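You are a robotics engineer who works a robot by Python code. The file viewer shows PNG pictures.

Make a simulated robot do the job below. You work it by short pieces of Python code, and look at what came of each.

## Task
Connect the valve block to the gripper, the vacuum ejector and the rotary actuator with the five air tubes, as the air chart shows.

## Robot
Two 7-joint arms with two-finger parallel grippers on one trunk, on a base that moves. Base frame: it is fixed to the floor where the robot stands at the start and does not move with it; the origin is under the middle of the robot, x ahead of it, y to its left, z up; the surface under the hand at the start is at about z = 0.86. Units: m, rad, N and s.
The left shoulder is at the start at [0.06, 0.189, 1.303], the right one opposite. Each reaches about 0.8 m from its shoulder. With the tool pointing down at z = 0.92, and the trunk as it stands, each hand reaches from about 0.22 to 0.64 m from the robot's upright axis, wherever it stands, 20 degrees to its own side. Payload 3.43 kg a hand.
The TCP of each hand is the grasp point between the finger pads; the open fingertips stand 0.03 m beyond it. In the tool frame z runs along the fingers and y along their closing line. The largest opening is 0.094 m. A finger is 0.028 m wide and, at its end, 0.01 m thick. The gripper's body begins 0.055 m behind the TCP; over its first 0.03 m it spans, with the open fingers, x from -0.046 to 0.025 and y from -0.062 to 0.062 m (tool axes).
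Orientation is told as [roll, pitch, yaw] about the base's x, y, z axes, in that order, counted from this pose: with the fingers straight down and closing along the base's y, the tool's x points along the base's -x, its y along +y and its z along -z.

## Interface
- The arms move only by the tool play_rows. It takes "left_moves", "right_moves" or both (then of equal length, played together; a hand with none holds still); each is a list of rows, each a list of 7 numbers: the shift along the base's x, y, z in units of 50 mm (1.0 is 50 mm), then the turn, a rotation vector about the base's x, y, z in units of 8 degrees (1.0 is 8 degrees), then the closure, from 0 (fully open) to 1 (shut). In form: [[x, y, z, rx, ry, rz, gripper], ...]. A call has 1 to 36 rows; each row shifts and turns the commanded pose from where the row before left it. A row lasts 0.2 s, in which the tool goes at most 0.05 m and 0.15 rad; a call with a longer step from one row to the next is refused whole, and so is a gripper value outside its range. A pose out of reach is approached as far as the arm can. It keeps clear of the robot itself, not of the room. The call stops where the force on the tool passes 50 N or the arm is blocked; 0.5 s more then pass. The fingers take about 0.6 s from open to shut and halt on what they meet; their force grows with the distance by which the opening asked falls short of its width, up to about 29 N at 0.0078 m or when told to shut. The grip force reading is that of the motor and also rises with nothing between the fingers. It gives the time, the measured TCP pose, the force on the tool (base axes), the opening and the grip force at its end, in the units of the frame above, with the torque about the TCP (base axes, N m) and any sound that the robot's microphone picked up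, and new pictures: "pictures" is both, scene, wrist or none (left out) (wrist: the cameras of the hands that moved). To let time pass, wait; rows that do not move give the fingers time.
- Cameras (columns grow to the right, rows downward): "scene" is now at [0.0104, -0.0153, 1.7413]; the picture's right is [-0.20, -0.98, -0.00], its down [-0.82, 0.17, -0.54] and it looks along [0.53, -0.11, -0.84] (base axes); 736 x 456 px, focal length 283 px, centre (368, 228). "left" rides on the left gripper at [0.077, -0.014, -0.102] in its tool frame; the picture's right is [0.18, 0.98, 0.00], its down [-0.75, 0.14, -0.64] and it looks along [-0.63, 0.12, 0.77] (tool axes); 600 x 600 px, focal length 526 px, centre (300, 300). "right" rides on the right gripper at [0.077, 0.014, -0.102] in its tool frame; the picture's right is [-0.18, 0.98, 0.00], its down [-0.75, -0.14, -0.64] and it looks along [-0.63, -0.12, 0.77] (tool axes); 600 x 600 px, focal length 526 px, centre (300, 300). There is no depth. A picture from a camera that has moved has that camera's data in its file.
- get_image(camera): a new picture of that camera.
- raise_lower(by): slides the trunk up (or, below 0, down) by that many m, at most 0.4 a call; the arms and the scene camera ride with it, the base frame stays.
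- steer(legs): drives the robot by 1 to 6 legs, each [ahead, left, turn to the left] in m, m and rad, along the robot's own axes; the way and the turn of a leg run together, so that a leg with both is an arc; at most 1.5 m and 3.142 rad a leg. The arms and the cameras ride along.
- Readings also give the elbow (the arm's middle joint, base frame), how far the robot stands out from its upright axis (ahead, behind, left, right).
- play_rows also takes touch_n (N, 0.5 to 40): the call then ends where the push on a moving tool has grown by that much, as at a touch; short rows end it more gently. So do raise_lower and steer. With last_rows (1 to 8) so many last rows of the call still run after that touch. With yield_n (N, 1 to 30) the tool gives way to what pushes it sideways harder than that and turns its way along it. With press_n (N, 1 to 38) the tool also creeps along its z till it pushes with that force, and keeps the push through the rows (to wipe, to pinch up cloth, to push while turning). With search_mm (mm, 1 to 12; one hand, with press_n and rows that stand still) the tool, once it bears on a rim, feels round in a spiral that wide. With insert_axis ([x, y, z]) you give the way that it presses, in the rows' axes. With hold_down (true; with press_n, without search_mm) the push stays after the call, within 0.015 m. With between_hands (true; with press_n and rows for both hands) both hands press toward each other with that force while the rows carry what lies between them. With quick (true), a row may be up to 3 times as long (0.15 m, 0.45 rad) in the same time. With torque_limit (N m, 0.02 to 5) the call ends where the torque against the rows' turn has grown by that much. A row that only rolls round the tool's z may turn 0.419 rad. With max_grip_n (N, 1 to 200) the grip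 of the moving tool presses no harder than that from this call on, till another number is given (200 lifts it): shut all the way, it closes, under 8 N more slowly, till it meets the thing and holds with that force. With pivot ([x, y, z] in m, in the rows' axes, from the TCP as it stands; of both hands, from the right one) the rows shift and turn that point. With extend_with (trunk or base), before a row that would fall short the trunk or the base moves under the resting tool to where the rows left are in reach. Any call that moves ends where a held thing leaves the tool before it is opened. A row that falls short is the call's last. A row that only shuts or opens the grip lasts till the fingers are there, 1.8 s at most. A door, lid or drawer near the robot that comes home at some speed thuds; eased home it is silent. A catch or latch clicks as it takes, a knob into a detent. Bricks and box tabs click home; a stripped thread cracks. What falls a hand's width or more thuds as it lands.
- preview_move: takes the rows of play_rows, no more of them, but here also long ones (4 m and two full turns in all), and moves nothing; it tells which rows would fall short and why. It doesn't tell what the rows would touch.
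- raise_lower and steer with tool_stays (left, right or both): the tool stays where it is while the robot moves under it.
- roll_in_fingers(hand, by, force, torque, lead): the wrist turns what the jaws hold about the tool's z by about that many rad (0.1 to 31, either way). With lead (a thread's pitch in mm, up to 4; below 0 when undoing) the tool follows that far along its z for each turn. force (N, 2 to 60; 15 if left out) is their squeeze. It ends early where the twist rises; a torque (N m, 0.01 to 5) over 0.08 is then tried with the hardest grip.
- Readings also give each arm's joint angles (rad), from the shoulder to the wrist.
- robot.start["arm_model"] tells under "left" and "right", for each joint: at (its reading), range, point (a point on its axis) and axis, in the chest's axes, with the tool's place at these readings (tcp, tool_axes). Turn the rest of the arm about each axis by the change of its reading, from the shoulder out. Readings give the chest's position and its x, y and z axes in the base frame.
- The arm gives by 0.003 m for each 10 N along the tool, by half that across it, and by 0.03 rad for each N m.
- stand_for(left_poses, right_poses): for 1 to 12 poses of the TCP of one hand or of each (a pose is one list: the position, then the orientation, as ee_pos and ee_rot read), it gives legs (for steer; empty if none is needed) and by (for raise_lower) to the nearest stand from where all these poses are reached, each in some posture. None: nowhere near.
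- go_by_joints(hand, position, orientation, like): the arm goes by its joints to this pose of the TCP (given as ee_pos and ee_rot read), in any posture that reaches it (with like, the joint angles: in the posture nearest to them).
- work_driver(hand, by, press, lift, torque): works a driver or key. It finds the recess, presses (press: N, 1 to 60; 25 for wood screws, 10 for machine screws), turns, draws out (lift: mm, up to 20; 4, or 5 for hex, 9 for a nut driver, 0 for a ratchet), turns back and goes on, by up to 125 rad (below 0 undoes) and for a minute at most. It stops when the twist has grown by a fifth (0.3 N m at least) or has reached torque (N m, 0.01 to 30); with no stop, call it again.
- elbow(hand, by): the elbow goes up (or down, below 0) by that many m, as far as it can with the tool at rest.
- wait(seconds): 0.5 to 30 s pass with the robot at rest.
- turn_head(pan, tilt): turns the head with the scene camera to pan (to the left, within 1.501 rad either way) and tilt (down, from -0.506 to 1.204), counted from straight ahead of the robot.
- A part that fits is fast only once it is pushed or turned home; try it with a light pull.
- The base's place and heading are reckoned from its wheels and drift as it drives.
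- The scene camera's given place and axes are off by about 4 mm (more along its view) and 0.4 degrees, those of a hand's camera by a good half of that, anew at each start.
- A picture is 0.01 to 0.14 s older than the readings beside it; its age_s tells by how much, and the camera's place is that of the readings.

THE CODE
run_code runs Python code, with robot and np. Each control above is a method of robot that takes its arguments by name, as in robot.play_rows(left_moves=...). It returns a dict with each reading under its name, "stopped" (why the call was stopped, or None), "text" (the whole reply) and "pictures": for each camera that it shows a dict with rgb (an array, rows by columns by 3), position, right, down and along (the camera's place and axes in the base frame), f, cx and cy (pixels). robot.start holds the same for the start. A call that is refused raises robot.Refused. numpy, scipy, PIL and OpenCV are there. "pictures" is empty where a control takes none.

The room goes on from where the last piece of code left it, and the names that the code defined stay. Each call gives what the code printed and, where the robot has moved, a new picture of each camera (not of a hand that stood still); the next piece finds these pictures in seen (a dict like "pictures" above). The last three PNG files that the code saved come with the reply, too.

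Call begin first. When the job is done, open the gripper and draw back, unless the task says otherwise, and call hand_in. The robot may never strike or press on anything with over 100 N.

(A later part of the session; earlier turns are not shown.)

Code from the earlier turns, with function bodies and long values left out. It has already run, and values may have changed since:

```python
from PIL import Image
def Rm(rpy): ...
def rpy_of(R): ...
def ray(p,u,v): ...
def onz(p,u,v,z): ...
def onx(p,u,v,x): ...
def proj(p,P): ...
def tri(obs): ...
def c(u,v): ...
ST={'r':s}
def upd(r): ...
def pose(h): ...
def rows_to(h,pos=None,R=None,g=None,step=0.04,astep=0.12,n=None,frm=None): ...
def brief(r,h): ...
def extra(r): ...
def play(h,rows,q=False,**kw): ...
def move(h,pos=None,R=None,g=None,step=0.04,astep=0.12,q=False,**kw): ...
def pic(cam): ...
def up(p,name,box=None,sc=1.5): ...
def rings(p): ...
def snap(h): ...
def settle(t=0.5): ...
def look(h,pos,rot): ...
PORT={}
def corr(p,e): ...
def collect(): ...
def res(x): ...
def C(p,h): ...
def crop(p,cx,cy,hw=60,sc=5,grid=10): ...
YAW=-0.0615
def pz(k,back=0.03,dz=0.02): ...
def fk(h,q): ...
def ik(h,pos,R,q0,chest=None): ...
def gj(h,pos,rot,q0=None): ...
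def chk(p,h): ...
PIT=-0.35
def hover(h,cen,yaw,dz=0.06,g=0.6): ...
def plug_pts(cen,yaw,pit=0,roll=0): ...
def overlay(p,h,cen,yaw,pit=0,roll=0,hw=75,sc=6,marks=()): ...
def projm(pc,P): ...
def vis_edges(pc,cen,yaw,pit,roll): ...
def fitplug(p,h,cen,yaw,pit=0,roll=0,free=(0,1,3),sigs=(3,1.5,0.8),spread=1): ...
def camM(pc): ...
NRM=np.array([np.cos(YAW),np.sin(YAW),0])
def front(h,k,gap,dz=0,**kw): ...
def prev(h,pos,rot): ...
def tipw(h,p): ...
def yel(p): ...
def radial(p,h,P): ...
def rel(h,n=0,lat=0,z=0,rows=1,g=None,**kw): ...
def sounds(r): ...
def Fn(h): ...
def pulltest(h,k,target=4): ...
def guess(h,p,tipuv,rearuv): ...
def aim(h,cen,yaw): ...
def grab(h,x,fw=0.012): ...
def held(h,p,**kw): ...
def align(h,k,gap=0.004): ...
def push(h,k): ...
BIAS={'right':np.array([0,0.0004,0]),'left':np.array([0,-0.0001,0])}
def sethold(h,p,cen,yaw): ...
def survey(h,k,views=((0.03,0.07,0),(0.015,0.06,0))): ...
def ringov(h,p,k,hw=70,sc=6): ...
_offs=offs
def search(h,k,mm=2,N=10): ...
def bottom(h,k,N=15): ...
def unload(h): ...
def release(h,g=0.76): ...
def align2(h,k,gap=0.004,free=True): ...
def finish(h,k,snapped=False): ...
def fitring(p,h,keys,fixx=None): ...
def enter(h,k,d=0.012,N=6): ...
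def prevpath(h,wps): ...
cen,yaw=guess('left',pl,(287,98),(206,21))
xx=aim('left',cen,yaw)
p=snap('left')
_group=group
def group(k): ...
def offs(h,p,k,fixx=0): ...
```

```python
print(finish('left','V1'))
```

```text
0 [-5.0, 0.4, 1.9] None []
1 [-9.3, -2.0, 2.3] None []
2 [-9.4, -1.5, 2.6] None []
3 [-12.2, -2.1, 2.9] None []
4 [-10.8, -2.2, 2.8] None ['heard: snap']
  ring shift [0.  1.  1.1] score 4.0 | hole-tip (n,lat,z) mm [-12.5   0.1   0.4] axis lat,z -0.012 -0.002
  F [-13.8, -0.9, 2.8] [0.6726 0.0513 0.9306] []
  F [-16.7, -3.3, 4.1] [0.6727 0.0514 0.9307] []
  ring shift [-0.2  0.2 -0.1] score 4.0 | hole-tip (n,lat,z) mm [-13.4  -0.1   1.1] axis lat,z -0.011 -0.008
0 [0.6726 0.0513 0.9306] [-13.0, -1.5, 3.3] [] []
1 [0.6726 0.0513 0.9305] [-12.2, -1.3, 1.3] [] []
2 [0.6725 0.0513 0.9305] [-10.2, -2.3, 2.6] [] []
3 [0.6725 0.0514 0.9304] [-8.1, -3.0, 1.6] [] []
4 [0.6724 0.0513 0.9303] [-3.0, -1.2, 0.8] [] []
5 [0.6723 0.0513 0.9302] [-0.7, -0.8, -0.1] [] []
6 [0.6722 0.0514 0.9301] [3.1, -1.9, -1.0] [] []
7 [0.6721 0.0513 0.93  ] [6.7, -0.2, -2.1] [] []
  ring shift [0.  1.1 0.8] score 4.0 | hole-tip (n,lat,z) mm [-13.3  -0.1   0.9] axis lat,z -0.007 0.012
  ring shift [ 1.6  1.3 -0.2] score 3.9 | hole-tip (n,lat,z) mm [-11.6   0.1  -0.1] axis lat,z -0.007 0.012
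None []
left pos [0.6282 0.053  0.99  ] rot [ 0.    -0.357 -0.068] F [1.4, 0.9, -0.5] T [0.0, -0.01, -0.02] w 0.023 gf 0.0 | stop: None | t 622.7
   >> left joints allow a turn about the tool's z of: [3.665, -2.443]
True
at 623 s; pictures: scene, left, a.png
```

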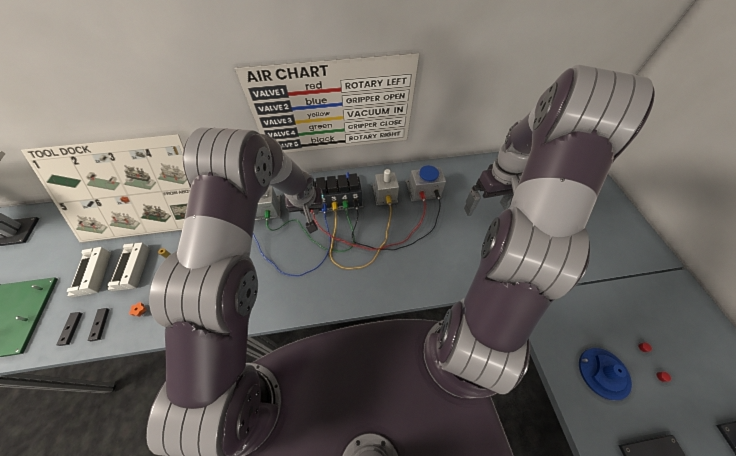

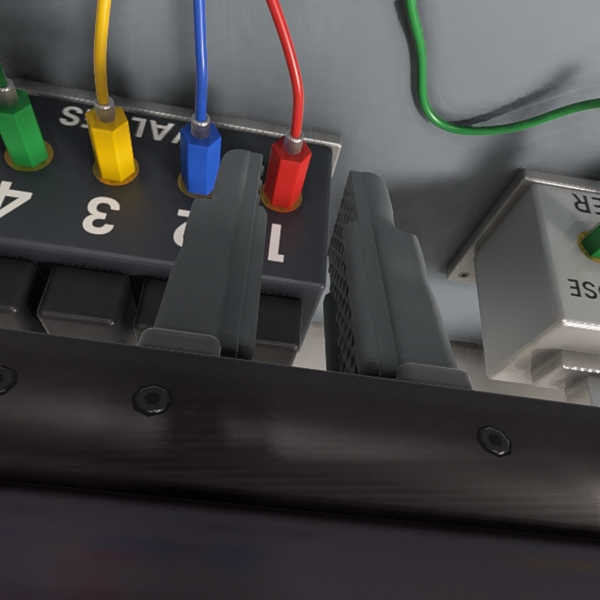

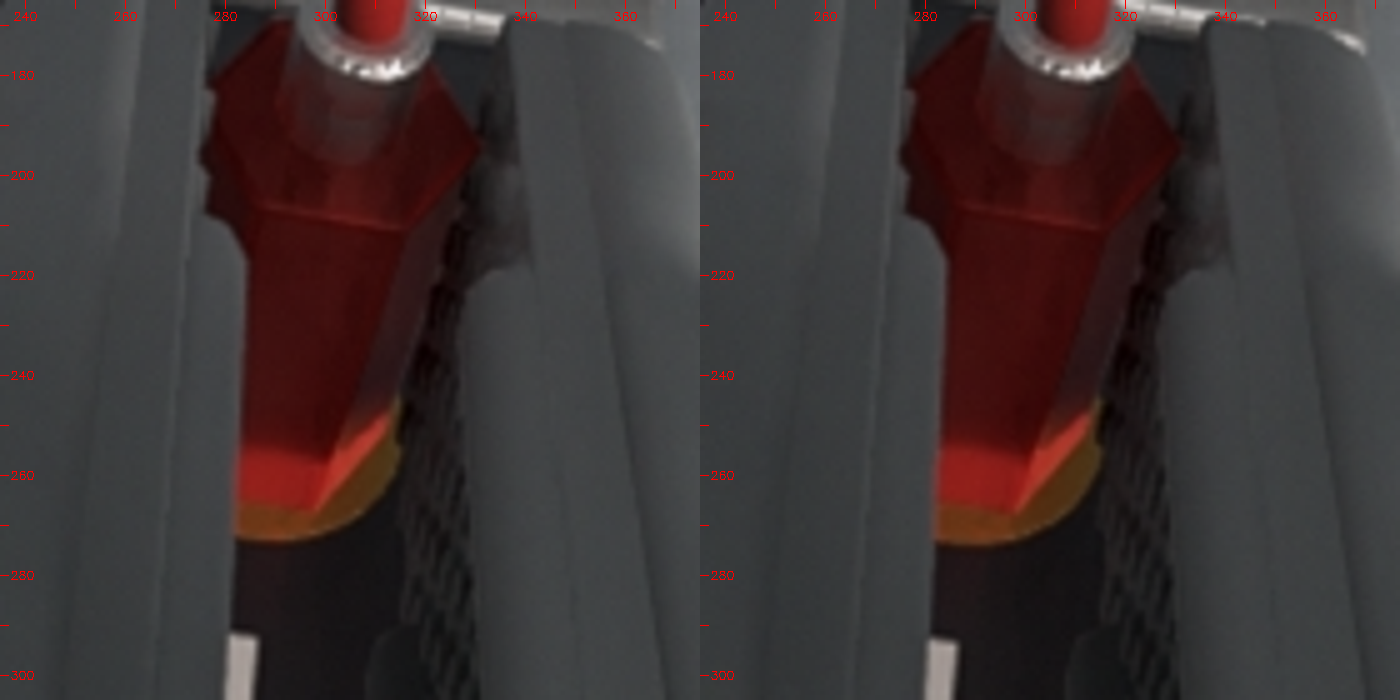

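```python
ims=[]
def shot(h,pos,rot):
    r=move(h,pos,rot,g=0,q=True);extra(r) if r['stopped'] else None;settle();p=snap(h);ims.append(np.ascontiguousarray(p['rgb'][:420][::-1,::-1]));return p
move('left',[0.61,0.03,1.02],None,g=0,q=True)
pv=shot('left',[0.645,-0.02,1.015],[0,-0.25,YAW])
move('left',[0.59,-0.02,1.05],None,q=True)
pch=shot('left',[0.58,0.0,1.16],[0,-1.15,0])
move('left',[0.58,0.15,1.08],[0,-0.35,0],q=True)
pg=shot('left',[0.64,0.225,1.015],[0,-0.35,YAW])
move('left',[0.47,0.28,1.1],[0,-0.35,0],q=True)
pva=shot('right',[0.61,-0.21,1.02],[0,-0.3,YAW])
pro=shot('right',[0.61,-0.35,1.02],[0,-0.3,YAW])
Image.fromarray(np.vstack([np.hstack([ims[0],ims[2]]),np.hstack([ims[3],ims[4]])])).resize((1600,1120),Image.LANCZOS).save('a.png')
up(pch,'b.png')
```

```text
at 640 s; pictures: scene, right, left, a.png, b.png
```

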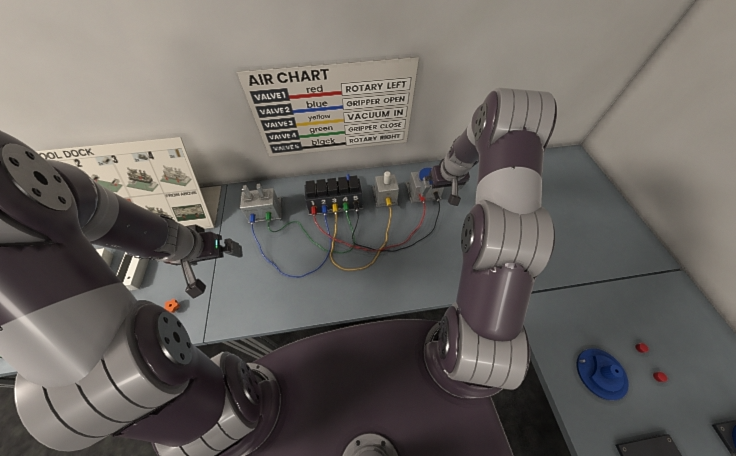

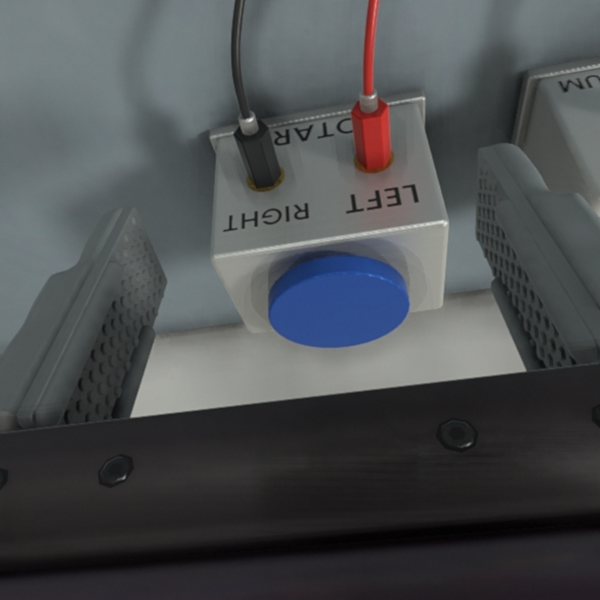

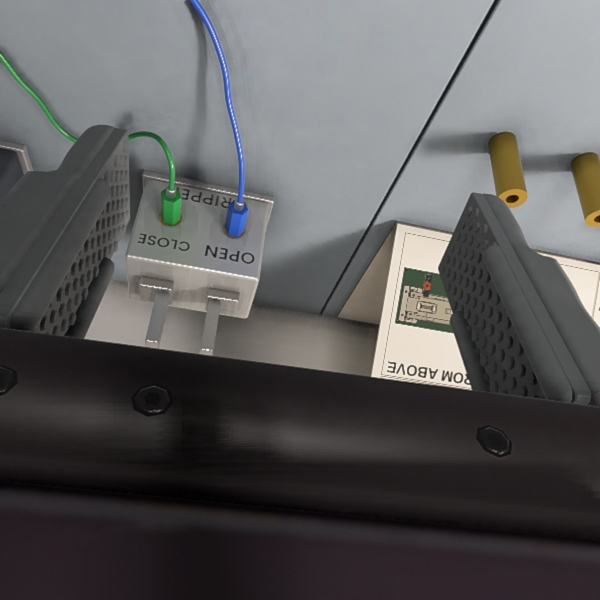

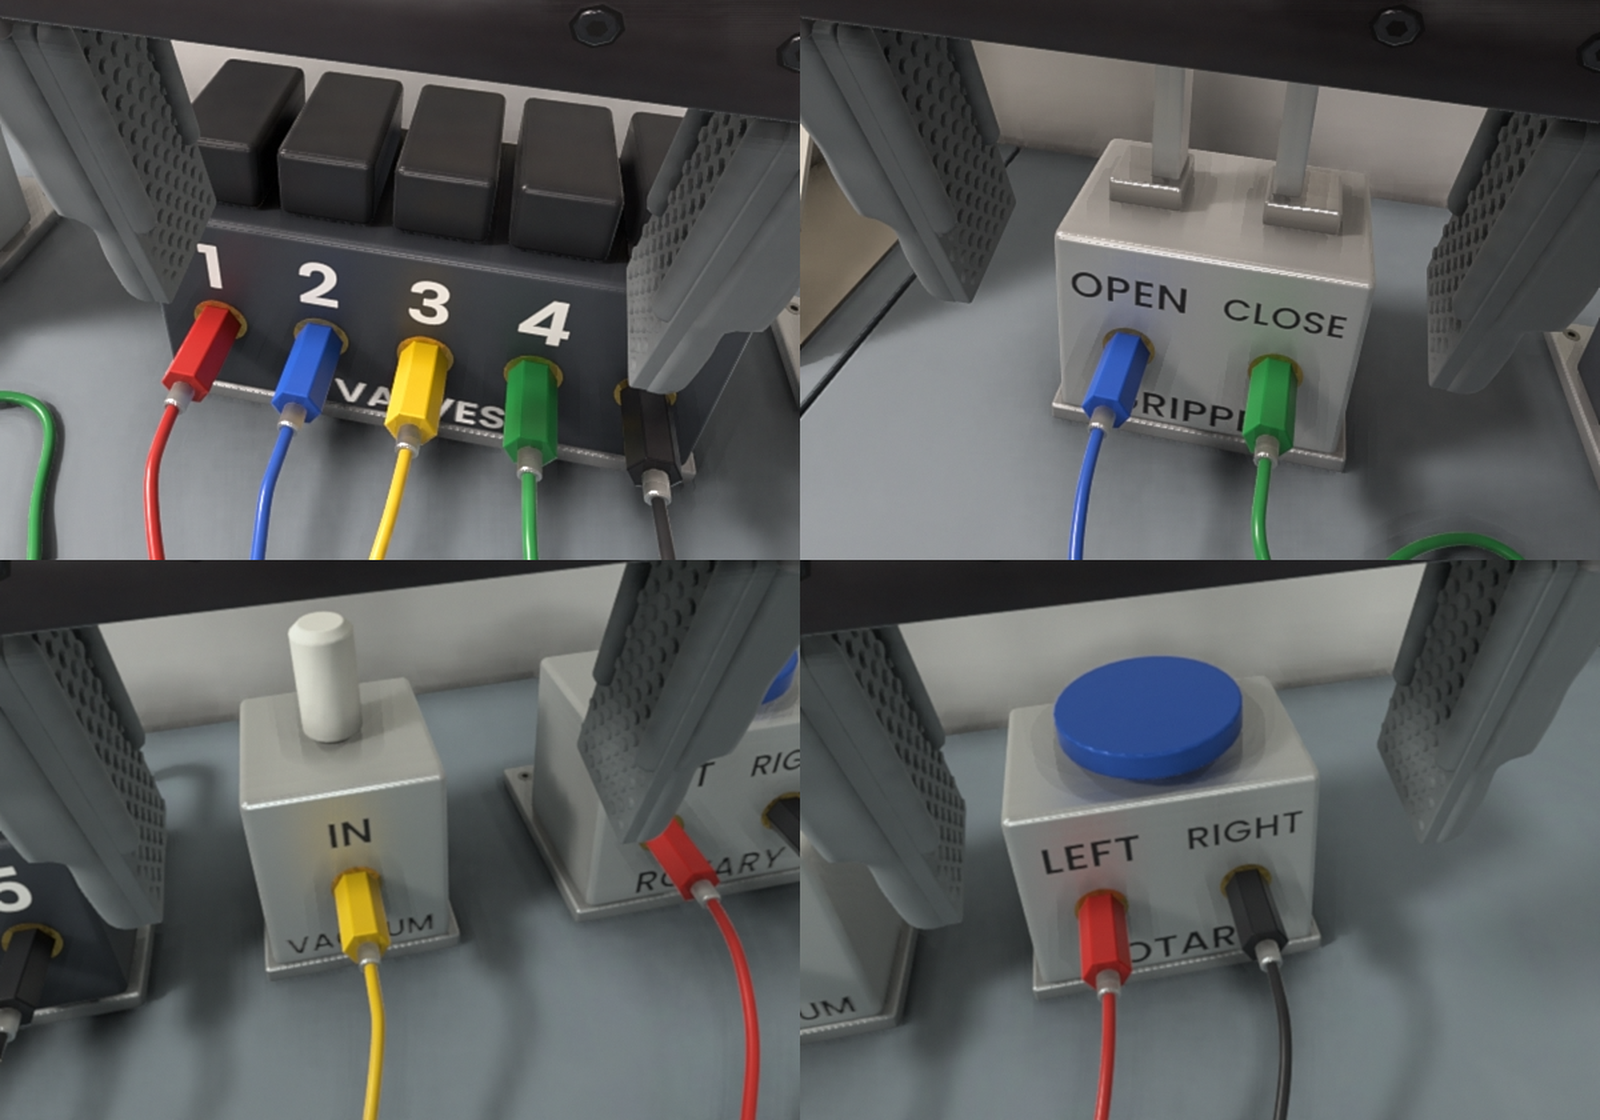

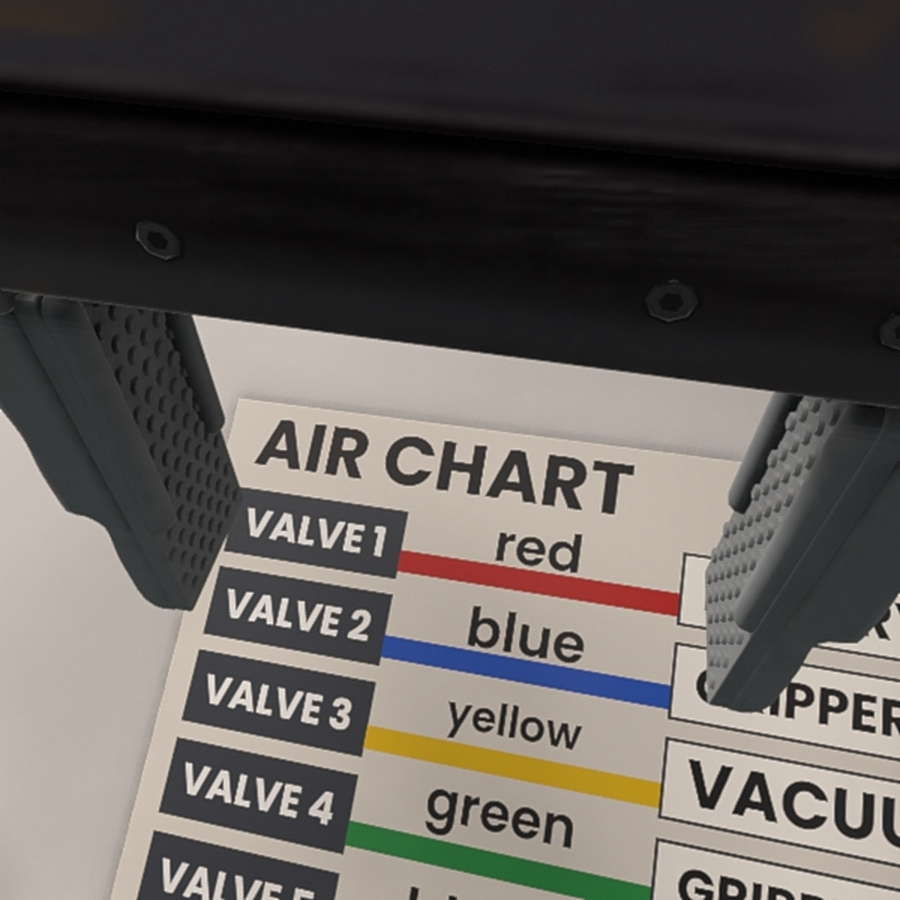

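```python
move('right',[0.52,-0.38,1.1],[0,-0.3,YAW],g=0,q=True)
gj('right',[0.42,-0.42,1.12],[0,0,0])
gj('left',[0.42,0.36,1.12],[0,0,0])
r=settle(2);print(sounds(r),r['left_grip_width'],r['right_grip_width'])
p=pic('scene');Image.fromarray(p['rgb']).crop((200,40,500,320)).resize((1200,1120),Image.LANCZOS).save('a.png')
```

```text
ik [ 0.69  0.04  0.78  1.52 -0.    0.8  -0.69] 0.0
right pos [ 0.4194 -0.4199  1.1189] rot [ 0.006 -0.001  0.   ] F [1.1, -0.1, 0.1] T [0.0, -0.01, 0.0] w 0.0943 gf 0.1 | stop: None | t 642.6
[0.693, 0.113, 0.592, 1.649, 0.007, 0.789, -0.698]
ik [ 0.55 -0.1   0.79  1.67 -0.    0.78 -0.55] 0.0
left pos [0.4193 0.3612 1.1212] rot [0.001 0.    0.   ] F [-0.6, 0.5, 0.7] T [0.02, 0.03, 0.02] w 0.094 gf 0.1 | stop: None | t 644.2
[0.553, 0.171, 0.243, 2.007, -0.002, 0.719, -0.552]
[] 0.094 0.0943
at 646 s; pictures: scene, right, left, a.png
```

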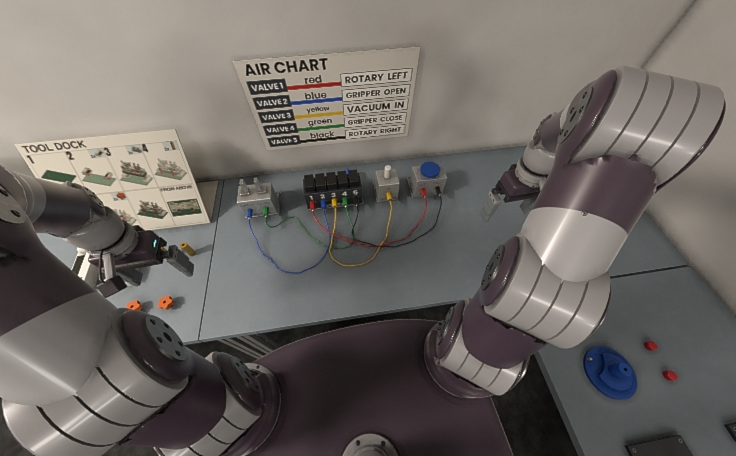

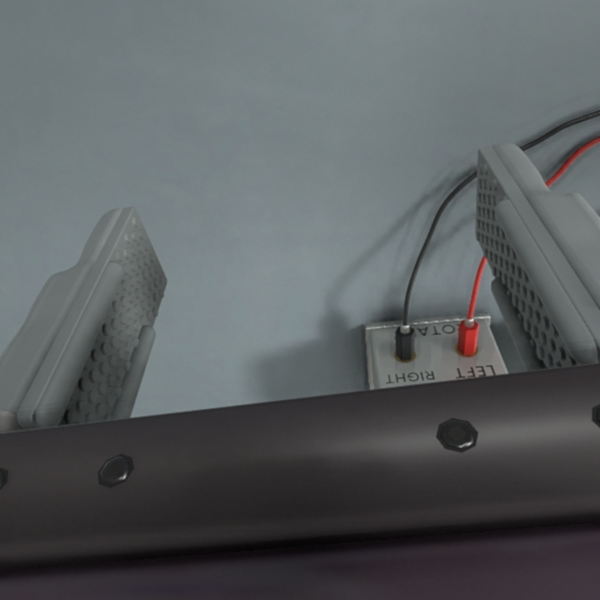

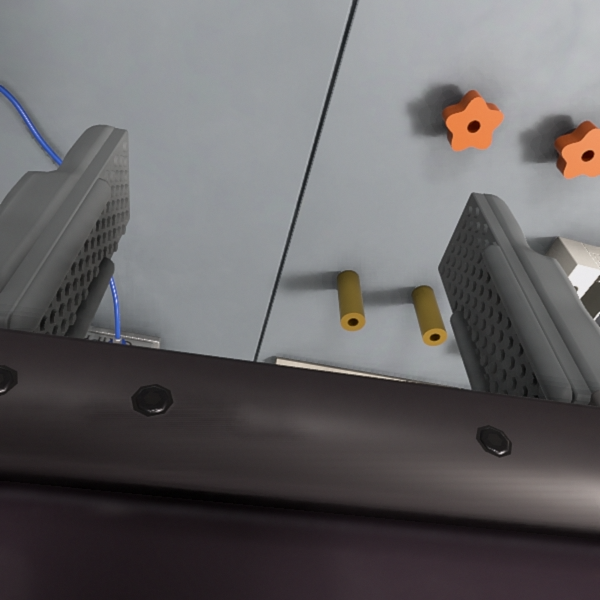

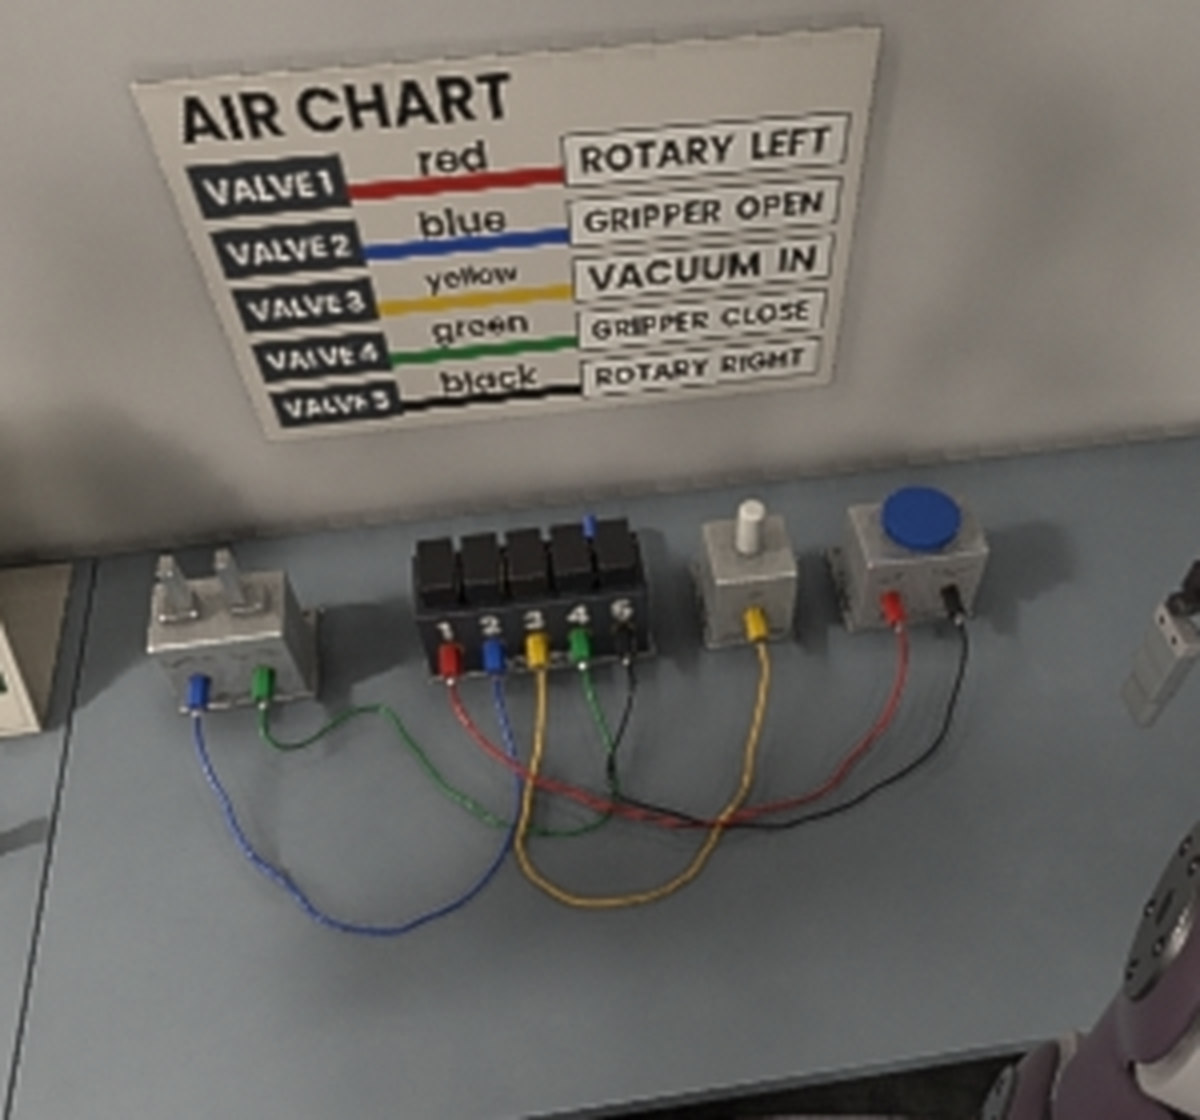

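Request:
hand_in()

```text
Handed in.
```

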